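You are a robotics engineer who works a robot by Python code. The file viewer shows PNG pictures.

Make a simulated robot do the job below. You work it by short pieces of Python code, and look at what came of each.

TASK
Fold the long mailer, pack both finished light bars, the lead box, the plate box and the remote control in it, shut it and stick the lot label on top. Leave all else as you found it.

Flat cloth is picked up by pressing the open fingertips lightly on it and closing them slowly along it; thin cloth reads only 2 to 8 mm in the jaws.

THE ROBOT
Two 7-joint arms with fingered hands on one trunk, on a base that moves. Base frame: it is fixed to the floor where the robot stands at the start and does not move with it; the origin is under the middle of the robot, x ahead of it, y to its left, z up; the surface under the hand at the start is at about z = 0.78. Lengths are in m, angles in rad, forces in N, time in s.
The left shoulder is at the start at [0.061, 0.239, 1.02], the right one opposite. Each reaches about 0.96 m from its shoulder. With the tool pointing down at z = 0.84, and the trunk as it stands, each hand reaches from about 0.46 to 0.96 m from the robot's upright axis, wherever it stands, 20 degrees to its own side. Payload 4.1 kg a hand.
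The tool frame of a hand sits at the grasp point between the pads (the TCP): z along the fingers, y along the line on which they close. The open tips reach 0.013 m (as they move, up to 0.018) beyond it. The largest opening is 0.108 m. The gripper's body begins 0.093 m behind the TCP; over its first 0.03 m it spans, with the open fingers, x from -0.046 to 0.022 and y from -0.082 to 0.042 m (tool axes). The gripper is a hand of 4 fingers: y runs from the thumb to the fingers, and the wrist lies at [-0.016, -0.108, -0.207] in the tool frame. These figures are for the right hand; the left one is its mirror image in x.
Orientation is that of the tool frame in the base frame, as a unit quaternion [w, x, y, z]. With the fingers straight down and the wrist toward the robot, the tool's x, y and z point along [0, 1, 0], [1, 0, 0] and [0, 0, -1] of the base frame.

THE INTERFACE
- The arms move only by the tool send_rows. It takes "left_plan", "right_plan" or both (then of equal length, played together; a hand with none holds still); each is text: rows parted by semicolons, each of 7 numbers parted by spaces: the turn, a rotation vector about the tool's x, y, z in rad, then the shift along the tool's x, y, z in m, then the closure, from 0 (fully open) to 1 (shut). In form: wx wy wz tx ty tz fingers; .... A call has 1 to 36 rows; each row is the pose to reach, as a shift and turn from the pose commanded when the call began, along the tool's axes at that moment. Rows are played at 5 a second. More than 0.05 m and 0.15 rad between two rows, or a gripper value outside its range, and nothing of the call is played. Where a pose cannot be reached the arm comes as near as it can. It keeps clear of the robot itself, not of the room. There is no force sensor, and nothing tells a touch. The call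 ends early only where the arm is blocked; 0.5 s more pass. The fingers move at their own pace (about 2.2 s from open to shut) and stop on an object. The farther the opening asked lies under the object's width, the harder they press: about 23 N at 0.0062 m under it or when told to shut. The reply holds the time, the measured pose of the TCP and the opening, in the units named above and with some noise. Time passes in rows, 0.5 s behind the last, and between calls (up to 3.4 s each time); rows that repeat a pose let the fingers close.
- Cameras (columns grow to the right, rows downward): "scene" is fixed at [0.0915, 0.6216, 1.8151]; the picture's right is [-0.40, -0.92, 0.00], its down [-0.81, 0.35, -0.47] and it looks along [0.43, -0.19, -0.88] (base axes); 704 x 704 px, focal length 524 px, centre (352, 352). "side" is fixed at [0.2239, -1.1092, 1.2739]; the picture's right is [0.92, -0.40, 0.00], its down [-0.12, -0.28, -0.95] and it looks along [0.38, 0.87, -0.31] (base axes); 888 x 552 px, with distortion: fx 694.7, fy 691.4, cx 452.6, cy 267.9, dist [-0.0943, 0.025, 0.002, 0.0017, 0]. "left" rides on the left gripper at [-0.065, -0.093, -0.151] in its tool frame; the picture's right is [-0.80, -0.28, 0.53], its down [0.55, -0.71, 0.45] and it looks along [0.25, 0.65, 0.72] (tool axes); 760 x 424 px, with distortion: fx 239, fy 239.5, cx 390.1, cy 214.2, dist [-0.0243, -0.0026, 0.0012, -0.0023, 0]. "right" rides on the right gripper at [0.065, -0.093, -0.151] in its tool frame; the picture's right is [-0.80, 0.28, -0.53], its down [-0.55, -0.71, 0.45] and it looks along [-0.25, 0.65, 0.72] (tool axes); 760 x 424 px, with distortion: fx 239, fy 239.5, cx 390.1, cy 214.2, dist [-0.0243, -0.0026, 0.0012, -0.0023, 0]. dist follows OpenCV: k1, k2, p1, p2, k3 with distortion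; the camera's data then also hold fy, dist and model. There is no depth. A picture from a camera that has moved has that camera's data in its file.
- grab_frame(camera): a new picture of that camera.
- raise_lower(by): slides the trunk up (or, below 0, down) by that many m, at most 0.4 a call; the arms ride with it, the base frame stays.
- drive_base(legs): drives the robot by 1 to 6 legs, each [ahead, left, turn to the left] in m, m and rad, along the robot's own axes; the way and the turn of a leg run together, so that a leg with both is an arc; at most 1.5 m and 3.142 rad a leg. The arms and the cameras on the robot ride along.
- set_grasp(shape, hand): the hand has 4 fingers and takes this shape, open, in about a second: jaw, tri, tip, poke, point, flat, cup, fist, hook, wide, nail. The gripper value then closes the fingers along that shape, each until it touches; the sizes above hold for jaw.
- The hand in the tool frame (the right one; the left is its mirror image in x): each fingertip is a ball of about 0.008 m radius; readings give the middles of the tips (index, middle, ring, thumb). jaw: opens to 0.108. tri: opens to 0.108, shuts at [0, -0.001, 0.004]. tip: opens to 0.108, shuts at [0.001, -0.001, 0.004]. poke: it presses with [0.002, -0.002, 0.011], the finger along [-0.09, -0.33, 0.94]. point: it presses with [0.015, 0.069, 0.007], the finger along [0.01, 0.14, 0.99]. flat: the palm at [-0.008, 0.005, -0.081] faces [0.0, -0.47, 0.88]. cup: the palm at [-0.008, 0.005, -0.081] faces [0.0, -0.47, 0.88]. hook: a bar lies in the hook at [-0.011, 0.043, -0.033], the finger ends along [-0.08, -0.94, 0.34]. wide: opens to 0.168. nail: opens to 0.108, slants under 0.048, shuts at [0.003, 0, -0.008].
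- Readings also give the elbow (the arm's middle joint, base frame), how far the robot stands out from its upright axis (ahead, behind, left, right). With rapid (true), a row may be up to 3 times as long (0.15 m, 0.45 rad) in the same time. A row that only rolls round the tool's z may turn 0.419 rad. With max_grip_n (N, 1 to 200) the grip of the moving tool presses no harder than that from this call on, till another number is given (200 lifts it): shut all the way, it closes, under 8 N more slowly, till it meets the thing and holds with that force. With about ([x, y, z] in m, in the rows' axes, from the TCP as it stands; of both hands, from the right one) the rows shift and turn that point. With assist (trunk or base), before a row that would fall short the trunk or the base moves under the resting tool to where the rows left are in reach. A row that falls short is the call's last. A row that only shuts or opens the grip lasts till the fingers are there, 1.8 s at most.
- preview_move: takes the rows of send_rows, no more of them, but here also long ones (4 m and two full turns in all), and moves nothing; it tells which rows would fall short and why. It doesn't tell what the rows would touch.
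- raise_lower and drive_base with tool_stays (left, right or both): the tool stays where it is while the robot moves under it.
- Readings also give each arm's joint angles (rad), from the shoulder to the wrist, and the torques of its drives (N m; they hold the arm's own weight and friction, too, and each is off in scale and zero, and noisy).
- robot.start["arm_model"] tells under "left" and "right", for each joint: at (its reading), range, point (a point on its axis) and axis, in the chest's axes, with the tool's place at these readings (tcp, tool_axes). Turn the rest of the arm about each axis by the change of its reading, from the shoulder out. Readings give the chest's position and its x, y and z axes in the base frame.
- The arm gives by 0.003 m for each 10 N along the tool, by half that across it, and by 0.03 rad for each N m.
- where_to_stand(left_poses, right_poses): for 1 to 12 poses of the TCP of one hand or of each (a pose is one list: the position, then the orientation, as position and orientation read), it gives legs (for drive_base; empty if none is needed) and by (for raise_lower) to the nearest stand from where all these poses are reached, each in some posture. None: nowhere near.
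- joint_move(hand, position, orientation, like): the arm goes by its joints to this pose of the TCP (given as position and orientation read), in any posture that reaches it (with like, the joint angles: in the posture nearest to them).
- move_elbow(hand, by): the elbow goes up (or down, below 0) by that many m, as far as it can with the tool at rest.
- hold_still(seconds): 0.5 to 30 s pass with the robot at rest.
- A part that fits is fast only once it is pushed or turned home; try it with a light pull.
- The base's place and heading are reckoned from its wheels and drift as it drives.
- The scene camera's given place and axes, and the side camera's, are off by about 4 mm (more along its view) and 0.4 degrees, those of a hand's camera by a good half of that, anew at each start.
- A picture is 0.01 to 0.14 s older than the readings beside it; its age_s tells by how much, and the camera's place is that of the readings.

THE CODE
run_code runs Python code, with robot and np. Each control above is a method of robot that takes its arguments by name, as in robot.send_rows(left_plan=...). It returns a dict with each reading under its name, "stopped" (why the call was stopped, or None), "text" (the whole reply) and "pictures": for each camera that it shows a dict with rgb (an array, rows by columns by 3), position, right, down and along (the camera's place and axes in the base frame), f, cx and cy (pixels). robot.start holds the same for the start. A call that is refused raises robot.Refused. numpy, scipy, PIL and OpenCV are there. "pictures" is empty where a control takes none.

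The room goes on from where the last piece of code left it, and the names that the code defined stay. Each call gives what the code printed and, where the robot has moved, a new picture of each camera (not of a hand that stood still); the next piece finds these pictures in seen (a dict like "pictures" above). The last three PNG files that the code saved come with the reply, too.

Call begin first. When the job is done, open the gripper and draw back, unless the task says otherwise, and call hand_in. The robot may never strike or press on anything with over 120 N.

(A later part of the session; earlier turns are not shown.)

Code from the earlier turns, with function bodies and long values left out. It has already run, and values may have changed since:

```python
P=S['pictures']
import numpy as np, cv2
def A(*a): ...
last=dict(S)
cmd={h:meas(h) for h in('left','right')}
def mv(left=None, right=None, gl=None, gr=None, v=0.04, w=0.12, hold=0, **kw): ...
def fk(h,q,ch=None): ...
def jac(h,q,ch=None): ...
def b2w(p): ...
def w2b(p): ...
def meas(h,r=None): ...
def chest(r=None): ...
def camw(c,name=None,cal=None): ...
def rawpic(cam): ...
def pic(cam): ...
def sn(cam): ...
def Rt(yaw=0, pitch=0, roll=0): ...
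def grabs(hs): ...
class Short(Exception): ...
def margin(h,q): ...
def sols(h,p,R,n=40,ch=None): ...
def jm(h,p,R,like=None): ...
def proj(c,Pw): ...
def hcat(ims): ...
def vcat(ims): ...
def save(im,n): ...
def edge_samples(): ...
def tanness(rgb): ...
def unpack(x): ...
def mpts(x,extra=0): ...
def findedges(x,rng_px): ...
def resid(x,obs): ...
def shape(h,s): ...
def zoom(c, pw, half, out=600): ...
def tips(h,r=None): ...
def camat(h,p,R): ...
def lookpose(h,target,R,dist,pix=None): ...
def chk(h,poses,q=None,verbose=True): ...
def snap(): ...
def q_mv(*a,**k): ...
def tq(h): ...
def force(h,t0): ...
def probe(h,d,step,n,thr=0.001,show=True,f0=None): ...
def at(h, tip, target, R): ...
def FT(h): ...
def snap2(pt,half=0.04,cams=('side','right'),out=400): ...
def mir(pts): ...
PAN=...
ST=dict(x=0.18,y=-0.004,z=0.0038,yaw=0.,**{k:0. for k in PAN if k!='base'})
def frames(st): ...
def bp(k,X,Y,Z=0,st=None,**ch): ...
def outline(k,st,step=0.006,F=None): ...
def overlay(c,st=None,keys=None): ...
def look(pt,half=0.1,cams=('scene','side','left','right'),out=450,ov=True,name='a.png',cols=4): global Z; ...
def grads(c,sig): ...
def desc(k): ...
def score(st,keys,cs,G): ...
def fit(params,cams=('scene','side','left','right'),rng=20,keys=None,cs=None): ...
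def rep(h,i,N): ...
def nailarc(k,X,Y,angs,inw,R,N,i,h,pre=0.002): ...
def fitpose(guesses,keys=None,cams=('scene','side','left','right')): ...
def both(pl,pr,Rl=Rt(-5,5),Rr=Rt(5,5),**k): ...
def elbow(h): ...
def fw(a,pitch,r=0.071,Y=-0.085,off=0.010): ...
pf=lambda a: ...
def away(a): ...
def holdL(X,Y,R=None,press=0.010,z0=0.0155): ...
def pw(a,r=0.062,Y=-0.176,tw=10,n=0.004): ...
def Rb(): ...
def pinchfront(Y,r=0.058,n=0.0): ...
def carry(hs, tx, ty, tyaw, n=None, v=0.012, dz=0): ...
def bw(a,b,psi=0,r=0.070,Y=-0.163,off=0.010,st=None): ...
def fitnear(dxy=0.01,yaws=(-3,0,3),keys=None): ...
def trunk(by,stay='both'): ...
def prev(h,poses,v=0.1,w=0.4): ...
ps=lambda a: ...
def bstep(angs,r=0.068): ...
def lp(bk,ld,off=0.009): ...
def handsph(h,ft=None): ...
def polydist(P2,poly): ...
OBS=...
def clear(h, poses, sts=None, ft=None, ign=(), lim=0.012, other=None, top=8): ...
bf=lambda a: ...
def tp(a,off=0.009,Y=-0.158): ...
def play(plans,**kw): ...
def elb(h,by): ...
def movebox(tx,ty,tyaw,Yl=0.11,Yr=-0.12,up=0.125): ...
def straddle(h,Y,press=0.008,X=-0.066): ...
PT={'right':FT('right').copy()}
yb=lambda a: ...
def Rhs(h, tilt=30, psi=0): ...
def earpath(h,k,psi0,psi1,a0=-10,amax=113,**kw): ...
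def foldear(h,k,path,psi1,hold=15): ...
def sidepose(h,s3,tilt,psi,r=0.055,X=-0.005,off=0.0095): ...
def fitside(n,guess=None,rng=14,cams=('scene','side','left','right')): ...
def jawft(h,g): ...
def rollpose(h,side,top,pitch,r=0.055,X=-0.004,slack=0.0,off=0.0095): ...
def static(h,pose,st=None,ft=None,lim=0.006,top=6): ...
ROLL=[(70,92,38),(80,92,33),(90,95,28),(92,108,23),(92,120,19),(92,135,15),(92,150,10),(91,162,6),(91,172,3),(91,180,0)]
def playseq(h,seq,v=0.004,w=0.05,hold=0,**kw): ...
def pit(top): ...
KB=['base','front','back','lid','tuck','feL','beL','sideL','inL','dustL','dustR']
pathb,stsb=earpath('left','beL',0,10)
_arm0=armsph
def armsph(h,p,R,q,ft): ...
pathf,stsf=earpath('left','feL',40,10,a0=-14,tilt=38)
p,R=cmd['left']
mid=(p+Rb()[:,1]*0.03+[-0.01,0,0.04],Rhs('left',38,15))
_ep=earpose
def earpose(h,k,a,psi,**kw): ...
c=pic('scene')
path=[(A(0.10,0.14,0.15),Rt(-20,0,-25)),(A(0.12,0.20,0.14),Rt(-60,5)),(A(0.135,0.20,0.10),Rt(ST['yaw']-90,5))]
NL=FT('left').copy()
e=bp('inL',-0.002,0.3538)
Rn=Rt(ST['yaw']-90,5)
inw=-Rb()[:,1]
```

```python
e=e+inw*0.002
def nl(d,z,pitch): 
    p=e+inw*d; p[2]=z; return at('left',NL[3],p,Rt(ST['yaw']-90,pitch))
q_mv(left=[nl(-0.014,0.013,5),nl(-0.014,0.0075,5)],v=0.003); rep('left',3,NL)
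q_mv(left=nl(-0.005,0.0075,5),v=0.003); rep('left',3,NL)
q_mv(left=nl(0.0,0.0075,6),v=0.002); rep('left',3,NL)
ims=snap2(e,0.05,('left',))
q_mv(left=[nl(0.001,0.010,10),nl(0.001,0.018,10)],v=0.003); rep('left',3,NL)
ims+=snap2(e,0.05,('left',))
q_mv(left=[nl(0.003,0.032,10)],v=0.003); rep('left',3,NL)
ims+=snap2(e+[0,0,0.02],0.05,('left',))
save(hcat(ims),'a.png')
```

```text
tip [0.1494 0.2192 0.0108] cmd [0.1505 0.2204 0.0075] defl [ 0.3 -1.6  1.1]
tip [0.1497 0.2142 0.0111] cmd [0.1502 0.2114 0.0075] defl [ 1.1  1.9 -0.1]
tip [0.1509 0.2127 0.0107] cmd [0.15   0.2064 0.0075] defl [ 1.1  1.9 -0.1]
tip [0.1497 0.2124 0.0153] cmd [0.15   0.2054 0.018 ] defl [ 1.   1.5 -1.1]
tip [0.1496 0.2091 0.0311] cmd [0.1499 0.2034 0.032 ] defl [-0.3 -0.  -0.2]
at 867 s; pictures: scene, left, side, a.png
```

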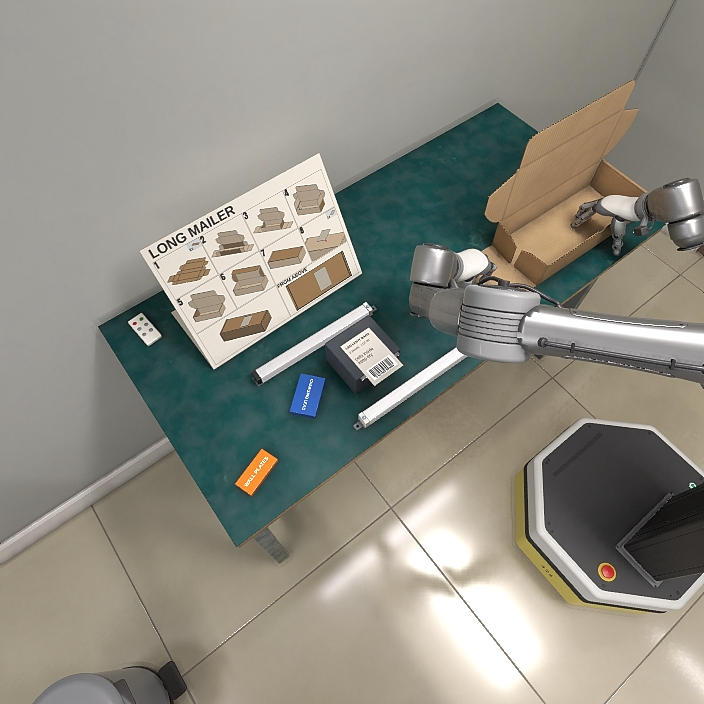

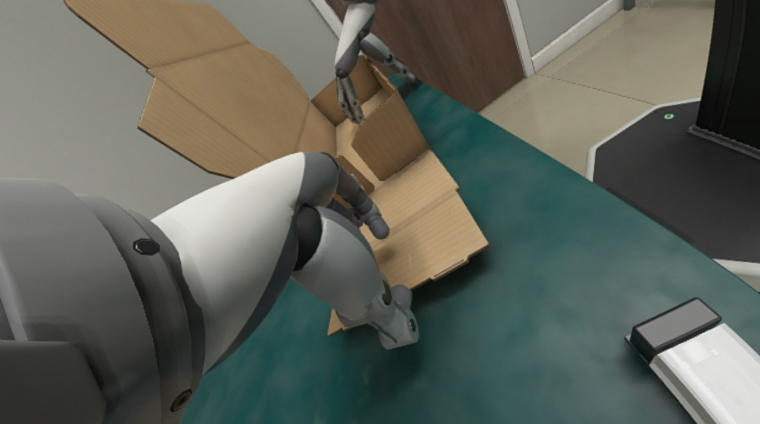

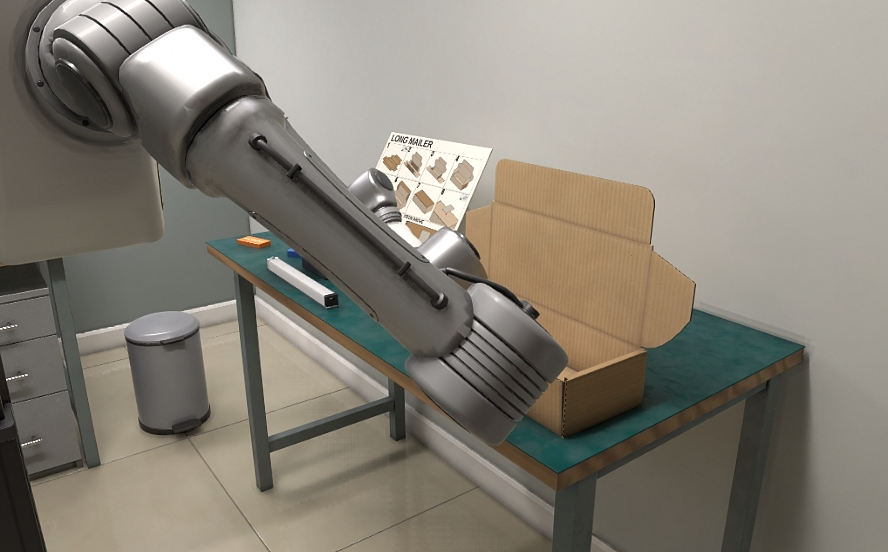

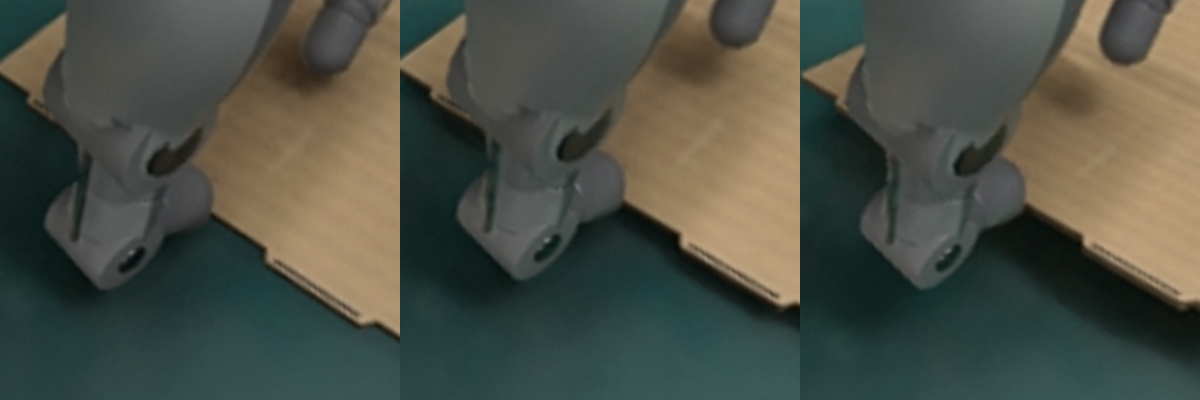

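```python
fitside('L',(5,3,3),rng=6,cams=('left','right'))
def nl2(sd,top,pitch,pre=0.0):
    st=dict(sideL=sd,rimL=top/2,inL=top/2); R=Rt(ST['yaw']-90,pitch)
    p=bp('inL',-0.002,0.352-pre,0,**st)+A(0,0,0.006)-inw*0.0
    return at('left',NL[3],p,R)
for seg in([(13,6,12),(18,8,14),(24,10,16)],[(31,13,19),(38,16,22),(46,18,25)]):
    q_mv(left=[nl2(*a) for a in seg],v=0.005); rep('left',3,NL)
    fitside('L',(seg[-1][0],seg[-1][1]/2,seg[-1][1]/2),rng=12)
look(bp('base',0,0.25,0.06),0.13,('left','right','scene'))
```

```text
side 3 top 9.0
tip [0.147  0.1861 0.0898] cmd [0.1493 0.1852 0.0904] defl [-0.3 -0.  -0.2]
side 34 top -12.0
tip [0.1446 0.1355 0.1433] cmd [0.1476 0.1346 0.145 ] defl [-0.3 -0.1 -0.2]
side 46 top 0.0
at 874 s; pictures: scene, left, side, a.png
```

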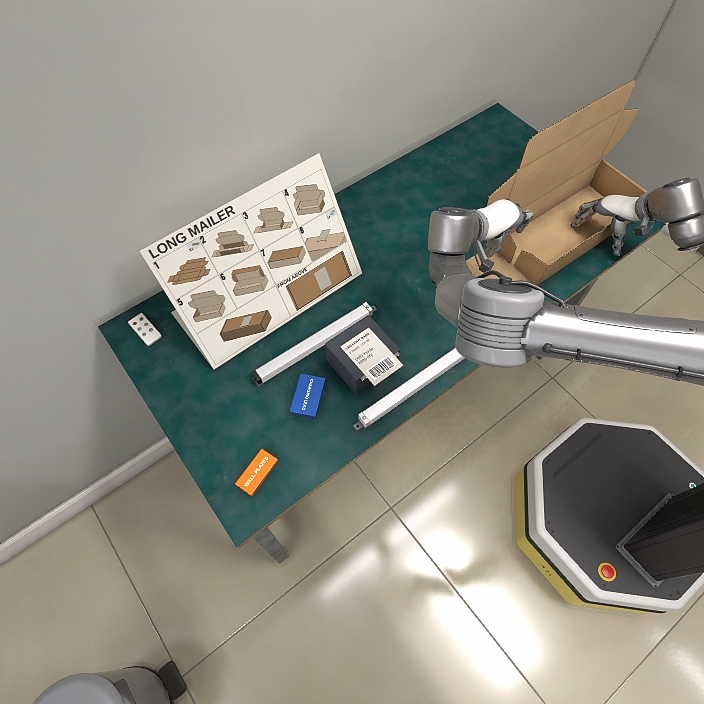

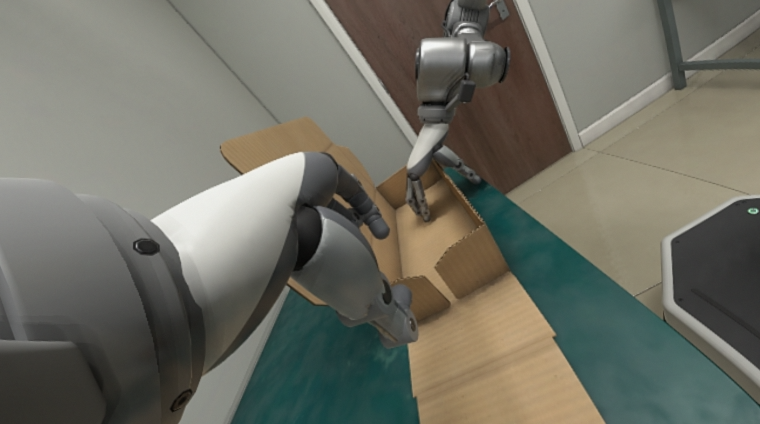

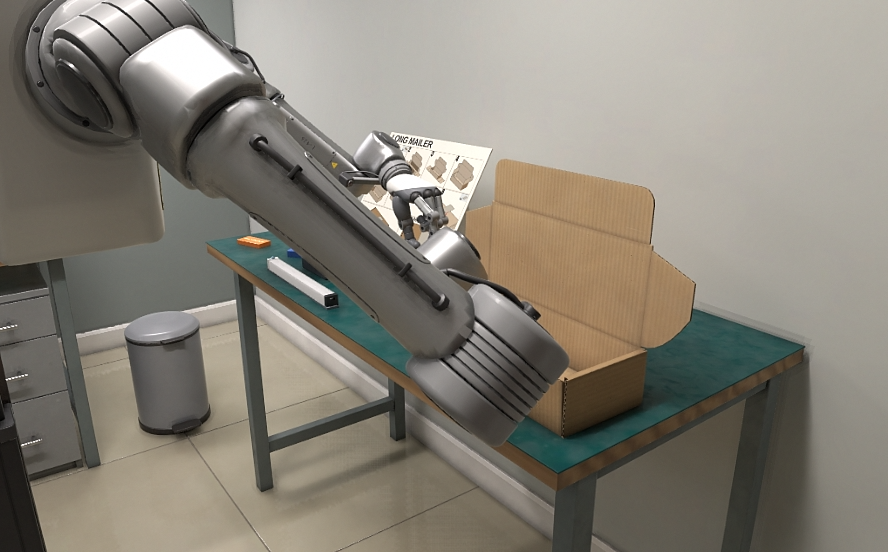

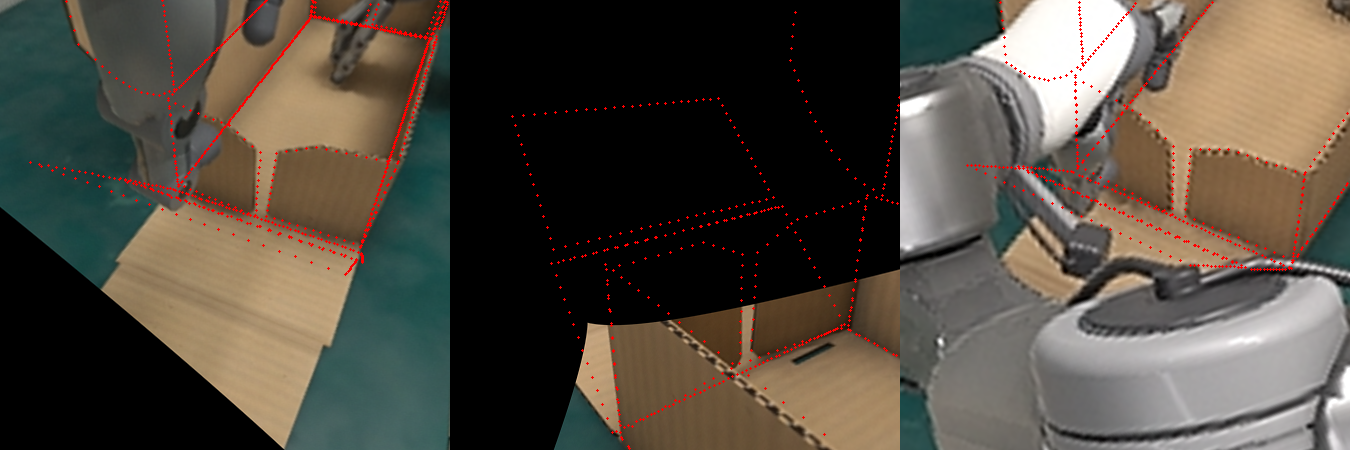

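```python
ST.update(sideL=0,rimL=0,inL=0)
q_mv(left=[nl(-0.03,0.12,15),nl(-0.03,0.04,15)],v=0.02)
fitside('L',(3,3,3),rng=6,cams=('left',))
print(bp('inL',0,0.352))
look(bp('base',-0.02,0.31,0.01),0.09,('left',),out=600)
```

```text
side 1 top -1.0
[0.152  0.2065 0.0053]
at 877 s; pictures: scene, left, side, a.png
```

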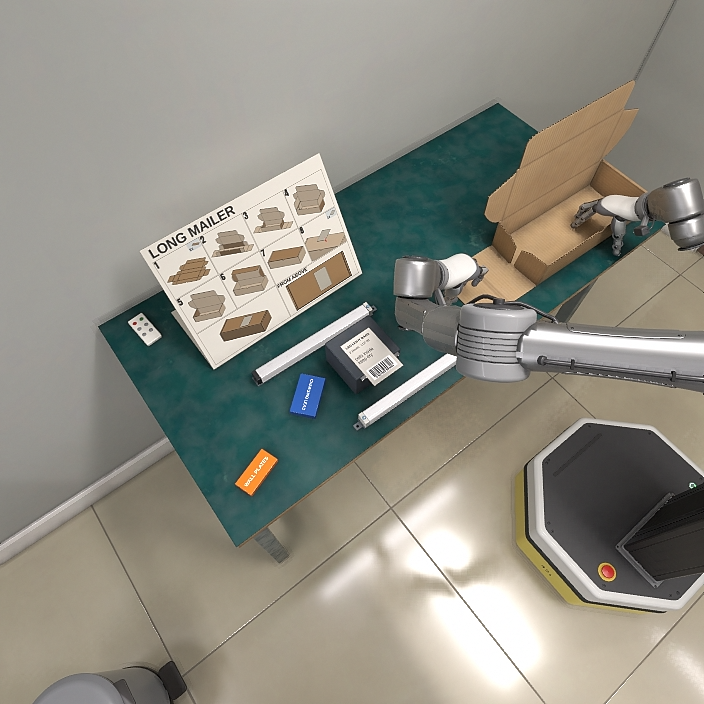

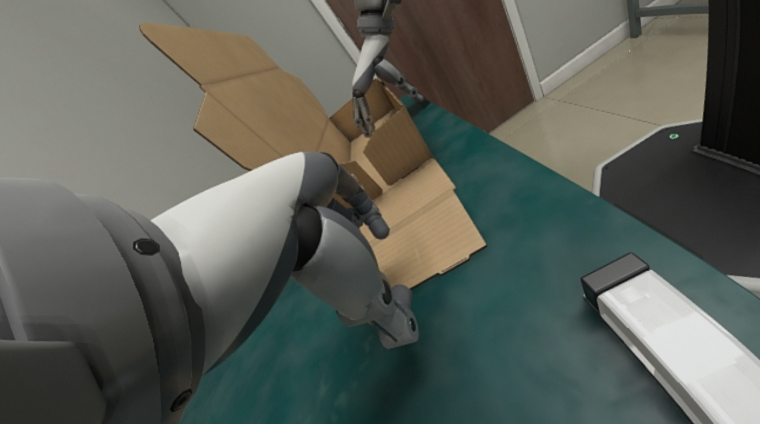

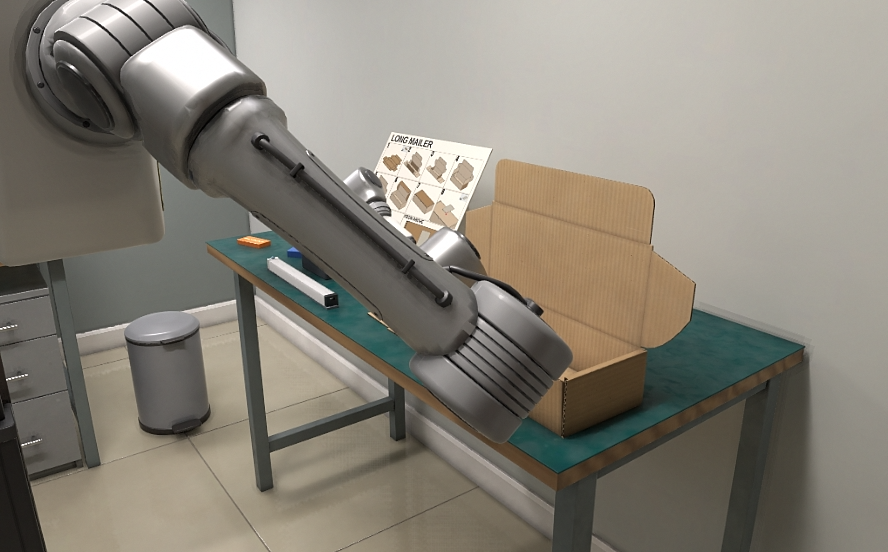

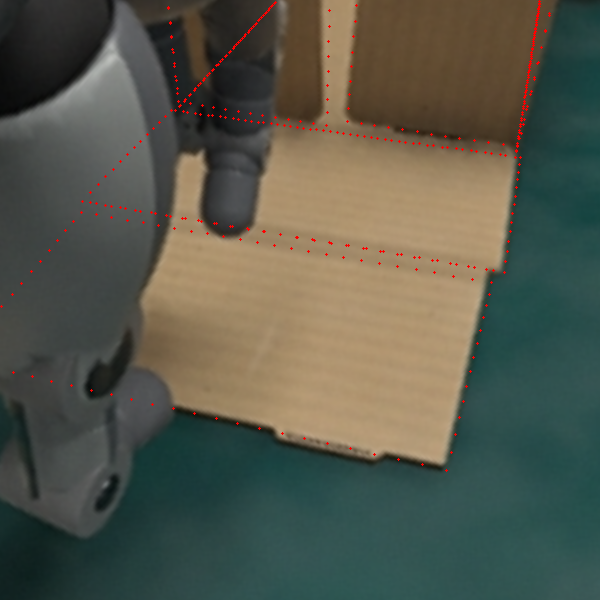

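```python
import inspect
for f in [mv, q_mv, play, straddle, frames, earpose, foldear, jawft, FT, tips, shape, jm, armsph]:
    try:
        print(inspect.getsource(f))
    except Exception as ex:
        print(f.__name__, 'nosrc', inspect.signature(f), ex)
for k in PAN: print(k, PAN[k][:3], np.round(np.array(PAN[k][3]),3).tolist())
print(OBS); print(ROLL); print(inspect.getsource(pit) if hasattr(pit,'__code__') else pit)
```

```text
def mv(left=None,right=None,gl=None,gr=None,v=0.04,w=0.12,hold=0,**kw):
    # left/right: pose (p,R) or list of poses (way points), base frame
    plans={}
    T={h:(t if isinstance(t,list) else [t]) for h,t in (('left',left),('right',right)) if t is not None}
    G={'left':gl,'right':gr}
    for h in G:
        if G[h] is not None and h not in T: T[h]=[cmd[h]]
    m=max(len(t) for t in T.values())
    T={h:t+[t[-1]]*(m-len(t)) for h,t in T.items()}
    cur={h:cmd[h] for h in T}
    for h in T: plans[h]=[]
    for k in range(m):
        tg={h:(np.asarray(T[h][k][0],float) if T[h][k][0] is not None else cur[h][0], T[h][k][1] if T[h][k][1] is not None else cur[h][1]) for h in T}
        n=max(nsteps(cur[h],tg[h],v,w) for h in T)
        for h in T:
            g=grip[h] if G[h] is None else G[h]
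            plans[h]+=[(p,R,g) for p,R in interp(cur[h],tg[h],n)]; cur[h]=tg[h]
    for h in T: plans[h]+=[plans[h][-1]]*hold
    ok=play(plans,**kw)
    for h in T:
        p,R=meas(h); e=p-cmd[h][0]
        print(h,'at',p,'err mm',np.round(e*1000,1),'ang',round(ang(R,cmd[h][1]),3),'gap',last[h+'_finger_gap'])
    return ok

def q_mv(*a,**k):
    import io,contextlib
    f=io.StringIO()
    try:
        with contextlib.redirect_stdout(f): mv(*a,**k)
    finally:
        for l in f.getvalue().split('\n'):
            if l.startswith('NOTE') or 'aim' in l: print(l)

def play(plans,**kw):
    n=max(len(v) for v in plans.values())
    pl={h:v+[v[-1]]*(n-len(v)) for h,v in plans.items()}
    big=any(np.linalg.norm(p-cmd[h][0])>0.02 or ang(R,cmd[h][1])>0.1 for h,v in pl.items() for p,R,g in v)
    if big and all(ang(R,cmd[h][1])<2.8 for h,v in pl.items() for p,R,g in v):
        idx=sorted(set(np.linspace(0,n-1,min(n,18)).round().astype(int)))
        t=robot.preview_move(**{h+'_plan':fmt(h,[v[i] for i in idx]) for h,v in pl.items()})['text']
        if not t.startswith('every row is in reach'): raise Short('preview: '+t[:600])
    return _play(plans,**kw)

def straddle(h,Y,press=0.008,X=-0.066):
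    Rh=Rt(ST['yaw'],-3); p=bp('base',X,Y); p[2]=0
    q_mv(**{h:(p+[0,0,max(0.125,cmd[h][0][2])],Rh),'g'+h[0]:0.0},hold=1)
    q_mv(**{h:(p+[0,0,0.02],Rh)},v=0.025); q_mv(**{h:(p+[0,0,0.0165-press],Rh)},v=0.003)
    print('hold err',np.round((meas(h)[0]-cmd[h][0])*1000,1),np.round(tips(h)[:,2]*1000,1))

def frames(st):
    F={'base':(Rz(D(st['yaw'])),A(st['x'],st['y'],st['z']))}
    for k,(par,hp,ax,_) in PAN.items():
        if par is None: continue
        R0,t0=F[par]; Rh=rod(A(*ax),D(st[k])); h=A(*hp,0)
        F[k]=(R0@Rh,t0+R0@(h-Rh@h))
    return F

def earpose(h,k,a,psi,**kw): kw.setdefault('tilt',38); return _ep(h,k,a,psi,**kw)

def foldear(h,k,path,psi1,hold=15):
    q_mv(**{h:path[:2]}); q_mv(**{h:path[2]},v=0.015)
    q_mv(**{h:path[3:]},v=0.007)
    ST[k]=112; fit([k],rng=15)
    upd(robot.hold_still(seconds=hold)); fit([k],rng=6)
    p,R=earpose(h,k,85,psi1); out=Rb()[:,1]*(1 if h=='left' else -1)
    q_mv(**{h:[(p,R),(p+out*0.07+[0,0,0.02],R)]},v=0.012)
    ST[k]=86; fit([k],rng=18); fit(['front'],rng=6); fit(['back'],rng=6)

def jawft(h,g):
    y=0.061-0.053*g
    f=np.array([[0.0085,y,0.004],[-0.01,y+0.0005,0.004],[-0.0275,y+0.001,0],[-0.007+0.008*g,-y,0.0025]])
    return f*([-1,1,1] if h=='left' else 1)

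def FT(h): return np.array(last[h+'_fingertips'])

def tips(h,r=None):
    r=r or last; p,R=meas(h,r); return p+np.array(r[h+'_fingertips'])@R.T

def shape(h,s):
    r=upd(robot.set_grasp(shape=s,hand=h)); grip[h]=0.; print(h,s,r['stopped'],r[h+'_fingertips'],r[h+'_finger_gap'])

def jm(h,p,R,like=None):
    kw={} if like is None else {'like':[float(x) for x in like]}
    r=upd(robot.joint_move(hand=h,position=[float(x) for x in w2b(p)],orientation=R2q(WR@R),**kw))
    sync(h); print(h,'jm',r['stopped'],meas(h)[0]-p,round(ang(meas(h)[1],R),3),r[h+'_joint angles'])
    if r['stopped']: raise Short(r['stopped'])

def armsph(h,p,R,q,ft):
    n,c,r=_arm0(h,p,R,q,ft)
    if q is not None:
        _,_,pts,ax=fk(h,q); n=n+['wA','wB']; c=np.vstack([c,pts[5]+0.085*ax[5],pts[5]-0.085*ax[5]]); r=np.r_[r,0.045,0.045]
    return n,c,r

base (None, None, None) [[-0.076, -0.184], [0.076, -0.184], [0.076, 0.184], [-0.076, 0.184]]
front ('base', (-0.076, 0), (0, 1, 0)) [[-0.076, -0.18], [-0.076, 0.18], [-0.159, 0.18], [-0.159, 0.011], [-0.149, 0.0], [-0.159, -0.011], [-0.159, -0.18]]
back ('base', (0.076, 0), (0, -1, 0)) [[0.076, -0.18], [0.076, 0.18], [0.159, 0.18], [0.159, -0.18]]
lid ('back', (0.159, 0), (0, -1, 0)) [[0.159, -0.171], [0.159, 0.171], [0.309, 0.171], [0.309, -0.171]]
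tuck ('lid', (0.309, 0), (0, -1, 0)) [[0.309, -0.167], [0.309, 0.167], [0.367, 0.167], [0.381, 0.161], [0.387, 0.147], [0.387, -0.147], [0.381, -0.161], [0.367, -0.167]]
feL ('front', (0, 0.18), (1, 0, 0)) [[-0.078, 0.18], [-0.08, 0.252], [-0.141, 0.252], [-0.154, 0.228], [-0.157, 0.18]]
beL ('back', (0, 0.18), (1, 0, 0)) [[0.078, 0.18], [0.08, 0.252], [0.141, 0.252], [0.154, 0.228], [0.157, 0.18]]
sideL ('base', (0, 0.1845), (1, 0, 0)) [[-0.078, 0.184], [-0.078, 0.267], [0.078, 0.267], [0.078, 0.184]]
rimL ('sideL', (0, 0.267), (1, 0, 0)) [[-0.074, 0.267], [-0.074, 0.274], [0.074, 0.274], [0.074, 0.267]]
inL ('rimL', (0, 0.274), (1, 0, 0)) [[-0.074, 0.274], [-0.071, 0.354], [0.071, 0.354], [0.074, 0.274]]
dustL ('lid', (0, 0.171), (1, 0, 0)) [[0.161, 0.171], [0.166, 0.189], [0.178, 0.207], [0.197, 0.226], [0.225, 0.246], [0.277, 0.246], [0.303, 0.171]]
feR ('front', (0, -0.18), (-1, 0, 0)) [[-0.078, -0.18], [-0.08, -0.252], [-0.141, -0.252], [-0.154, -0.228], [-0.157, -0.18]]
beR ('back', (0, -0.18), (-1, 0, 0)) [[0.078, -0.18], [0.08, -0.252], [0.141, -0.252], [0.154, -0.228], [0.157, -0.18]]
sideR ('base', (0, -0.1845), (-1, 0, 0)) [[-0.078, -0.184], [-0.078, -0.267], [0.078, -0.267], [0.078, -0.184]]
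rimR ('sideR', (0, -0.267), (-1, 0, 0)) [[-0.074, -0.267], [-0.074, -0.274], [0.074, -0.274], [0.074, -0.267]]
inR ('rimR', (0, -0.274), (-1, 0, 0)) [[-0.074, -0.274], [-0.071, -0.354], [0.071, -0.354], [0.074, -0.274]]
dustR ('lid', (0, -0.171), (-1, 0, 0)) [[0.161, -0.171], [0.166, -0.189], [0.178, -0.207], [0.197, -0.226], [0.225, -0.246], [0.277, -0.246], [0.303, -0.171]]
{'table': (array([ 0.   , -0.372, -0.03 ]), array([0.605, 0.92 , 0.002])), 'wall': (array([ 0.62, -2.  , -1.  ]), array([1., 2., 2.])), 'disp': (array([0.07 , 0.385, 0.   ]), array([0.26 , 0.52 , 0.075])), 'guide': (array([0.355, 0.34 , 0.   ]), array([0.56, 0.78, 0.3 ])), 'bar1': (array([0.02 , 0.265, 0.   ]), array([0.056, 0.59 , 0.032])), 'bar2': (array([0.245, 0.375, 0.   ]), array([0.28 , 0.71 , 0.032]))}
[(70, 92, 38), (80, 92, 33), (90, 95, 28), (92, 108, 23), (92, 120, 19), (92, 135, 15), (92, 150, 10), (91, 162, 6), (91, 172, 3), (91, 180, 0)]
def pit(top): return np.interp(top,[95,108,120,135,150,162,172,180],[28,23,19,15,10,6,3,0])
at 877 s; pictures: none, as the robot has not moved
```

```python
save(hcat([pic('scene')['rgb'],pic('side')['rgb']]),'a.png')
save(hcat([pic('left')['rgb'],pic('right')['rgb']]),'b.png')
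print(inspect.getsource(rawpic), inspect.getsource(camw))
```

```text
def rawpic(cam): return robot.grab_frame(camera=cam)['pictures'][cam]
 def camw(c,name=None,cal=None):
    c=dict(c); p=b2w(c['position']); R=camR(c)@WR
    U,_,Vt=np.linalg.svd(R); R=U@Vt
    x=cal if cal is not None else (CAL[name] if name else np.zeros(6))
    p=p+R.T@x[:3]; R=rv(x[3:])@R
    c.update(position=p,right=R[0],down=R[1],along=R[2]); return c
at 877 s; pictures: a.png, b.png
```

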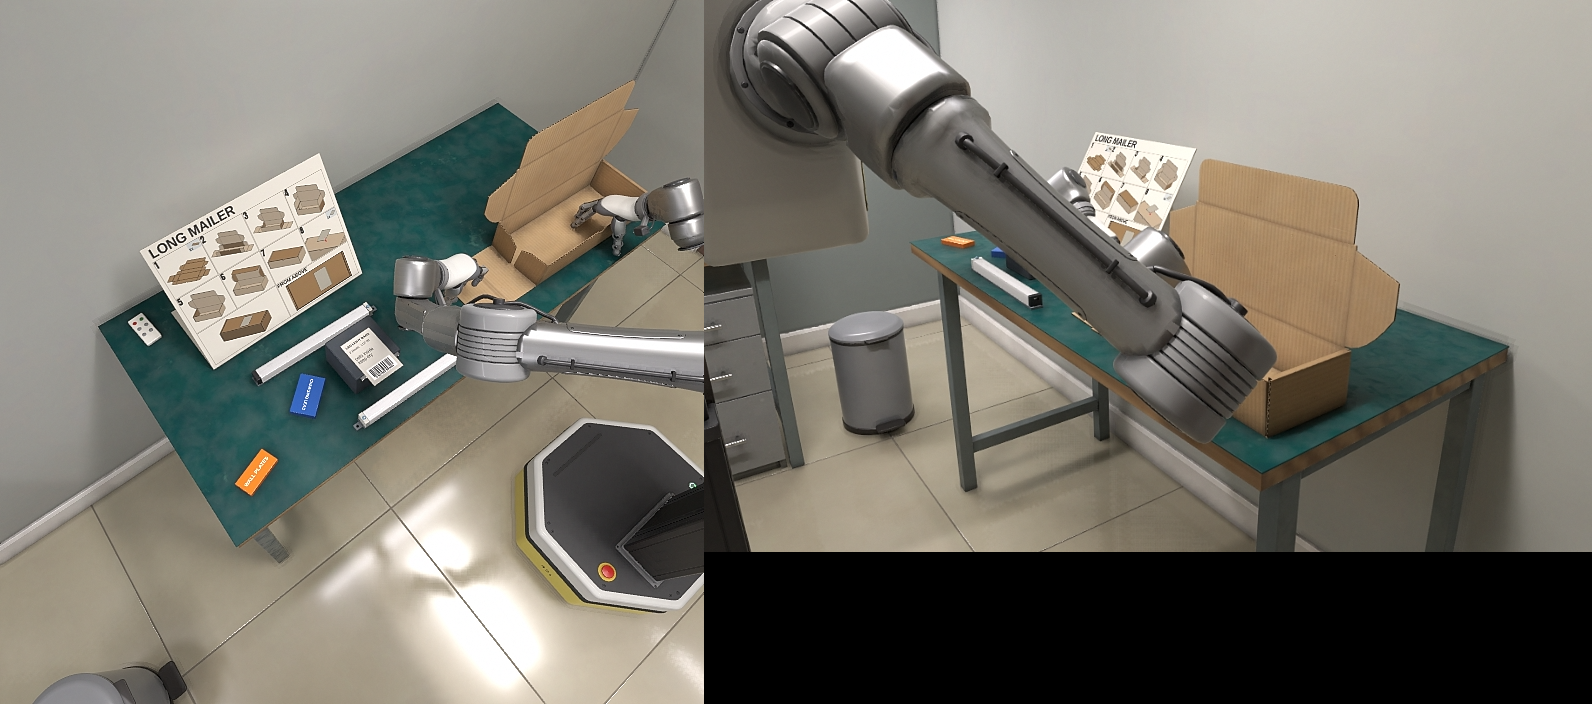

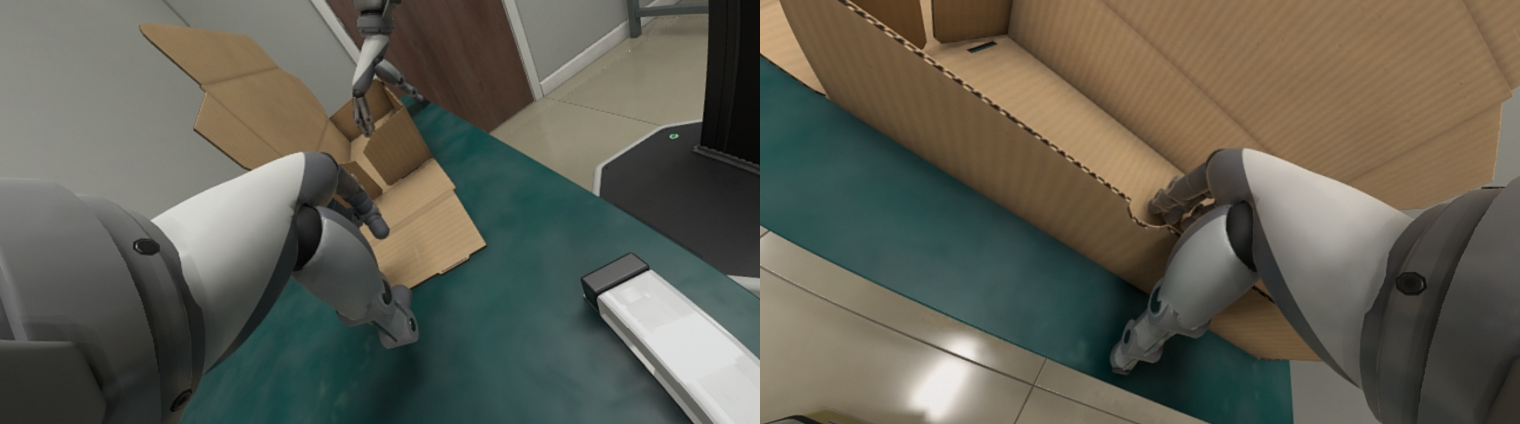

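```python
print(e, inw, NL, bp('inL',0,0.354), bp('inL',0,0.274))
path=[nl(-0.014,0.0075,5),nl(0,0.0075,6),nl(0.001,0.012,10),nl(0.003,0.02,18),nl(0.007,0.028,25),nl(0.014,0.038,28),nl(0.026,0.05,28),nl(0.042,0.06,28)]
clear('left',path,ft=NL,ign=('inL','rimL','sideL','table'),lim=0.03)
print(last['left_joint angles'])
look(e+inw*0.03+[0,0,0.02],0.08,cams=('scene','left','side'),ov=False)
```

```text
[0.15   0.2064 0.0038] [-0.0345 -0.9994 -0.    ] [[-0.001   0.0287 -0.008 ]
 [ 0.0087 -0.0039 -0.0511]
 [ 0.0265 -0.0081 -0.0594]
 [ 0.0012 -0.0303 -0.0089]] [0.1521 0.2085 0.0053] [0.1493 0.1285 0.0053]
left margin 0.53 | wA-disp -3@4
[1.136, 0.927, -1.925, 1.185, -0.019, 0.845, 0.953]
at 877 s; pictures: a.png
```

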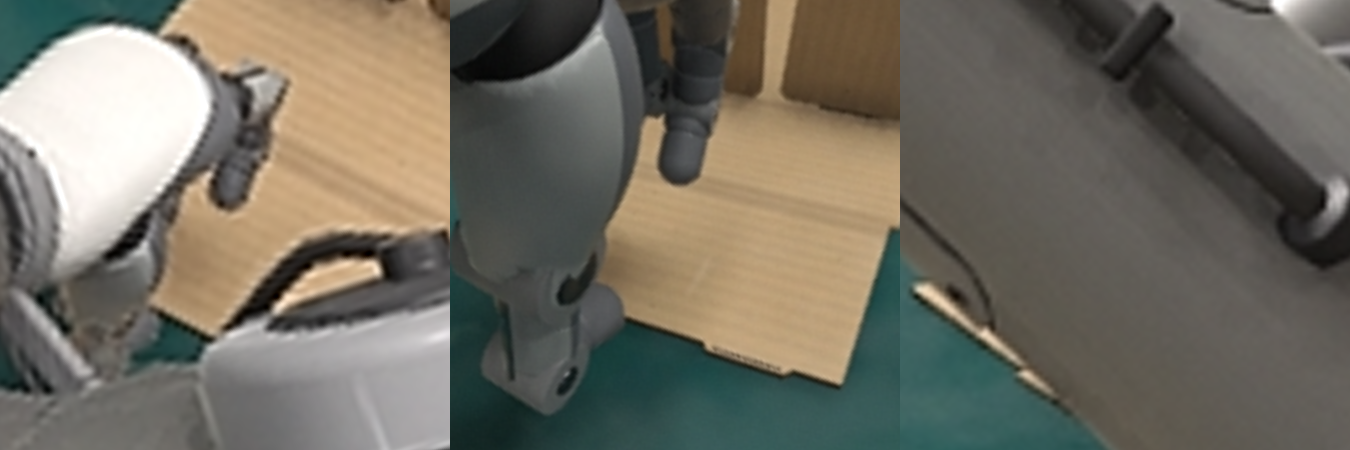

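```python
path=[nl(-0.014,0.0075,5),nl(0,0.0075,6),nl(0.001,0.012,10),nl(0.003,0.02,12),nl(0.007,0.028,14),nl(0.014,0.038,16),nl(0.026,0.05,18),nl(0.042,0.06,20)]
clear('left',path,ft=NL,ign=('inL','rimL','sideL','table'),lim=0.04)
q_mv(left=nl(-0.014,0.02,5),v=0.01)
q_mv(left=path[0],v=0.003)
S=[]
q_mv(left=path[1],v=0.003); print(FT('left')[3], meas('left')[0]-cmd['left'][0])
S+=snap2(e+[0,0,0.01],0.06,('left',))
q_mv(left=path[2:4],v=0.003); print(FT('left')[3], meas('left')[0]-cmd['left'][0])
S+=snap2(e+[0,0,0.01],0.06,('left',))
q_mv(left=path[4],v=0.003); print(FT('left')[3], meas('left')[0]-cmd['left'][0])
S+=snap2(e+[0,0,0.01],0.06,('left',))
save(hcat(S),'a.png')
```

```text
left margin 0.53 | wA-disp 23@2
[ 0.0031 -0.033  -0.0086] [-0.0012  0.003   0.0042]
[ 0.0015 -0.0328 -0.0095] [-0.0009  0.0057 -0.0009]
[ 0.0004 -0.0231 -0.0099] [-0.0012 -0.0012 -0.0008]
at 884 s; pictures: scene, left, side, a.png
```

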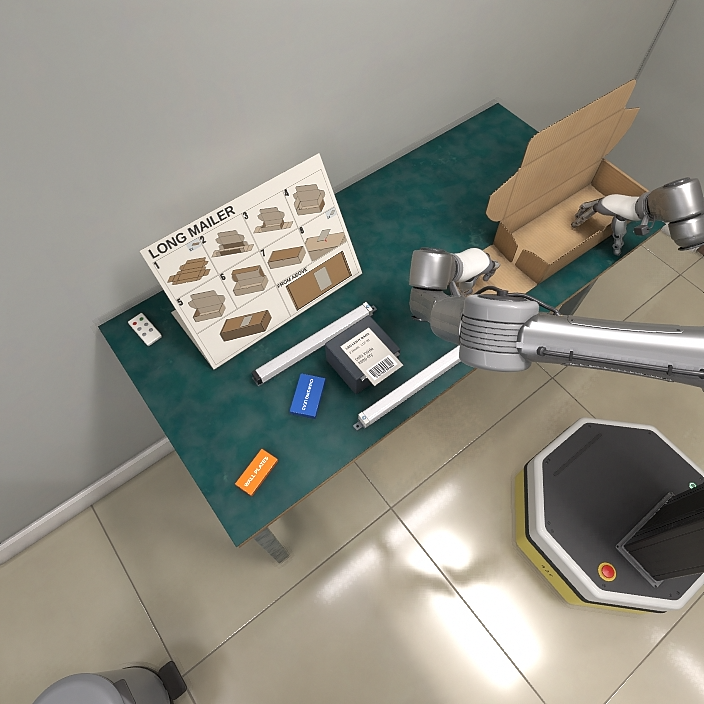

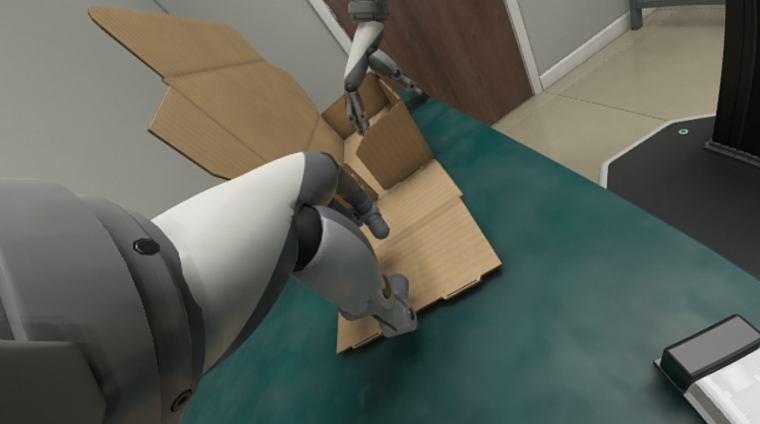

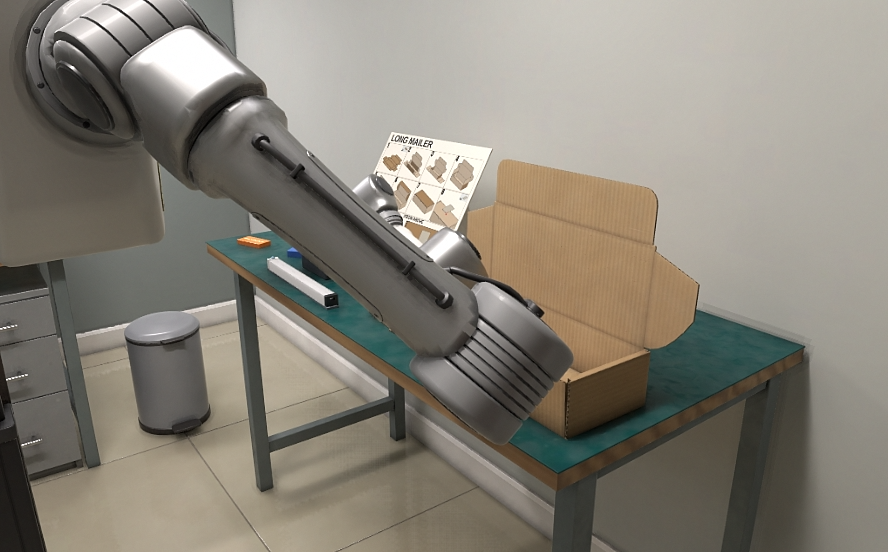

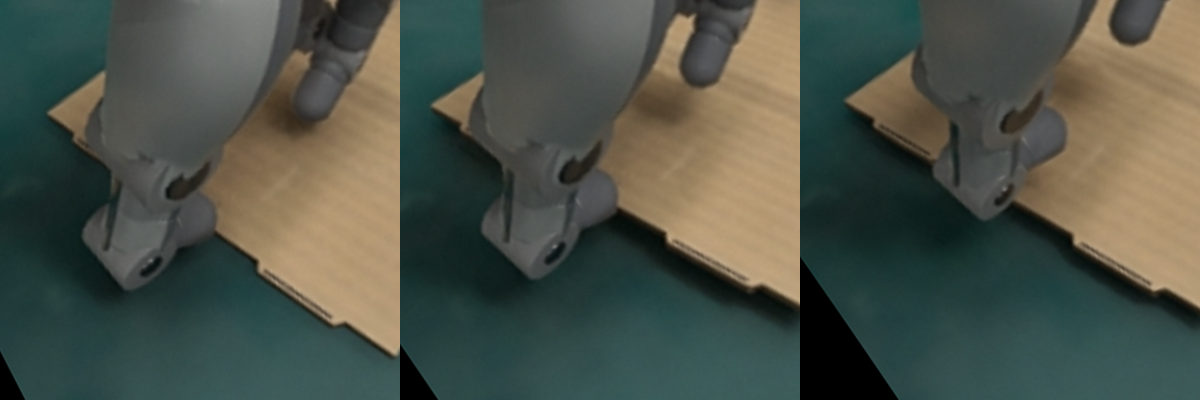

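```python
q_mv(left=(cmd['left'][0]+[0,0,0.08],None),v=0.02)
shape('left','poke')
fitnear(0.004,(-1,0,1),KB); print({k:round(ST[k],4) for k in('x','y','yaw')})
print(KB)
def under(d,z,tilt,psi,X=-0.02):
    p=bp('base',X,0.354-d); p[2]=z; return at('left',PT['left'][0],p,Rhs('left',tilt,psi))
for tilt in (30,38,45):
  for psi in (0,15,30):
    print(tilt,psi,end=' ')
    clear('left',[under(-0.025,0.1,tilt,psi),under(-0.025,0.013,tilt,psi),under(0.02,0.013,tilt,psi)],ft=PT['left'],ign=('inL','rimL','sideL'),lim=0.03)
```

```text
left poke None [[-0.0022, 0.0072, 0.0046], [0.0101, -0.003, -0.0481], [0.0272, -0.0078, -0.0572], [-0.0071, 0.0008, -0.0429]] 0.0002
{'x': 0.1398, 'y': -0.1504, 'yaw': -2.1}
{'x': 0.1398, 'y': -0.1504, 'yaw': -2.0588}
['base', 'front', 'back', 'lid', 'tuck', 'feL', 'beL', 'sideL', 'inL', 'dustL', 'dustR']
30 0 left margin 0.62 | flange-disp -36@1; wrist-disp -22@1; wB-disp -11@2; ring-table -9@1; palm-disp -2@1; wrist-bar1 2@1; index_tip-table 3@1; flange-bar1 4@2
30 15 left margin 0.62 | ring-table -9@1; palm-bar1 -0@1; wB-disp 0@1; index_tip-table 3@1; flange-bar1 4@1; flange-disp 7@1; index-table 7@1; middle-table 7@1
30 30 left margin 0.54 | ring-table -9@1; palm-bar1 -8@1; index_tip-table 3@1; thumbbase-bar1 6@1; index-table 7@1; middle-table 7@1; flange-bar1 8@1; ring_tip-table 8@1
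38 0 left margin 0.62 | flange-disp -15@1; wrist-disp -3@1; ring-table -3@1; index_tip-table 3@1; palm-disp 5@1; index-table 7@1; middle-table 12@1; ring_tip-table 18@1
38 15 left margin 0.59 | ring-table -3@1; index_tip-table 3@1; index-table 7@1; middle-table 12@1; thumb-bar1 16@1; flange-disp 16@1; ring_tip-table 18@1; palm-bar1 18@2
38 30 left margin 0.51 | ring-table -3@1; index_tip-table 3@1; index-table 7@1; palm-bar1 9@2; middle-table 12@1; thumbbase-bar1 15@1; ring_tip-table 18@1; thumb-bar1 20@1
45 0 left margin 0.62 | index_tip-table 3@2; ring-table 4@2; flange-disp 5@1; index-table 8@2; palm-disp 14@1; wrist-disp 15@1; middle-table 16@1; thumb-bar1 25@1
45 15 left margin 0.56 | index_tip-table 3@2; ring-table 4@2; index-table 8@2; middle-table 16@1; thumb-bar1 21@1; ring_tip-table 26@1; thumbbase-bar1 27@1; flange-disp 29@1
45 30 left margin 0.49 | index_tip-table 3@2; ring-table 4@2; index-table 8@2; middle-table 16@1; palm-bar1 23@2; thumbbase-bar1 24@1; ring_tip-table 26@1; thumb-bar1 26@1
at 887 s; pictures: scene, left, side
```

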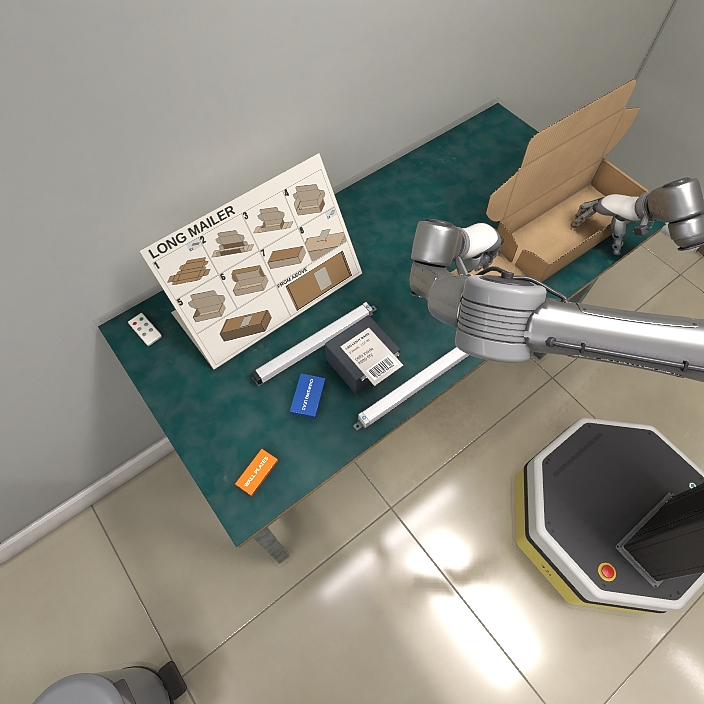

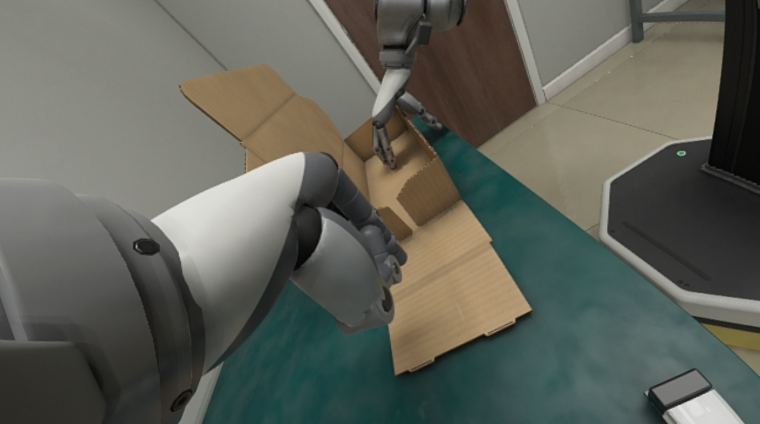

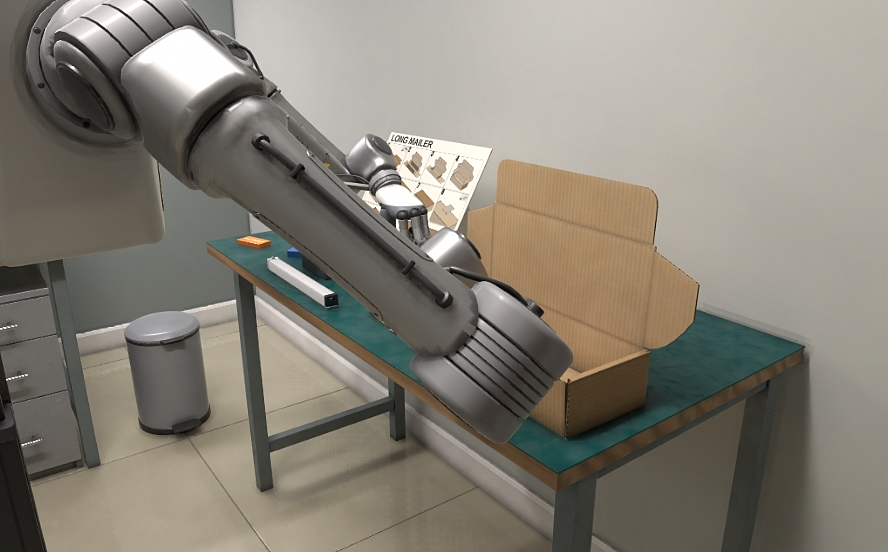

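```python
U0=under(-0.03,0.12,42,20); U1=under(-0.03,0.022,42,20)
clear('left',[U0,U1,under(0.02,0.022,42,20)],ft=PT['left'],ign=('inL','rimL','sideL'),lim=0.03)
q_mv(left=[U0])
q_mv(left=U1,v=0.02)
q_mv(right=(cmd['right'][0]+[0,0,0.13],None),v=0.025)
clear('right',[pinchfront(0.085,0.13),pinchfront(0.085)],ft=jawft('right',0.5),lim=0.015)
q_mv(right=pinchfront(0.085,0.13),gr=0.5,hold=1)
look(bp('base',0,0.2,0.04),0.2,ov=True)
```

```text
left margin 0.50 | ring-table 10@2; index_tip-table 12@2; index-table 17@1; middle-table 23@2; thumb-bar1 24@1; palm-bar1 29@2
right margin 0.24 | clear
at 895 s; pictures: scene, right, left, side, a.png
```

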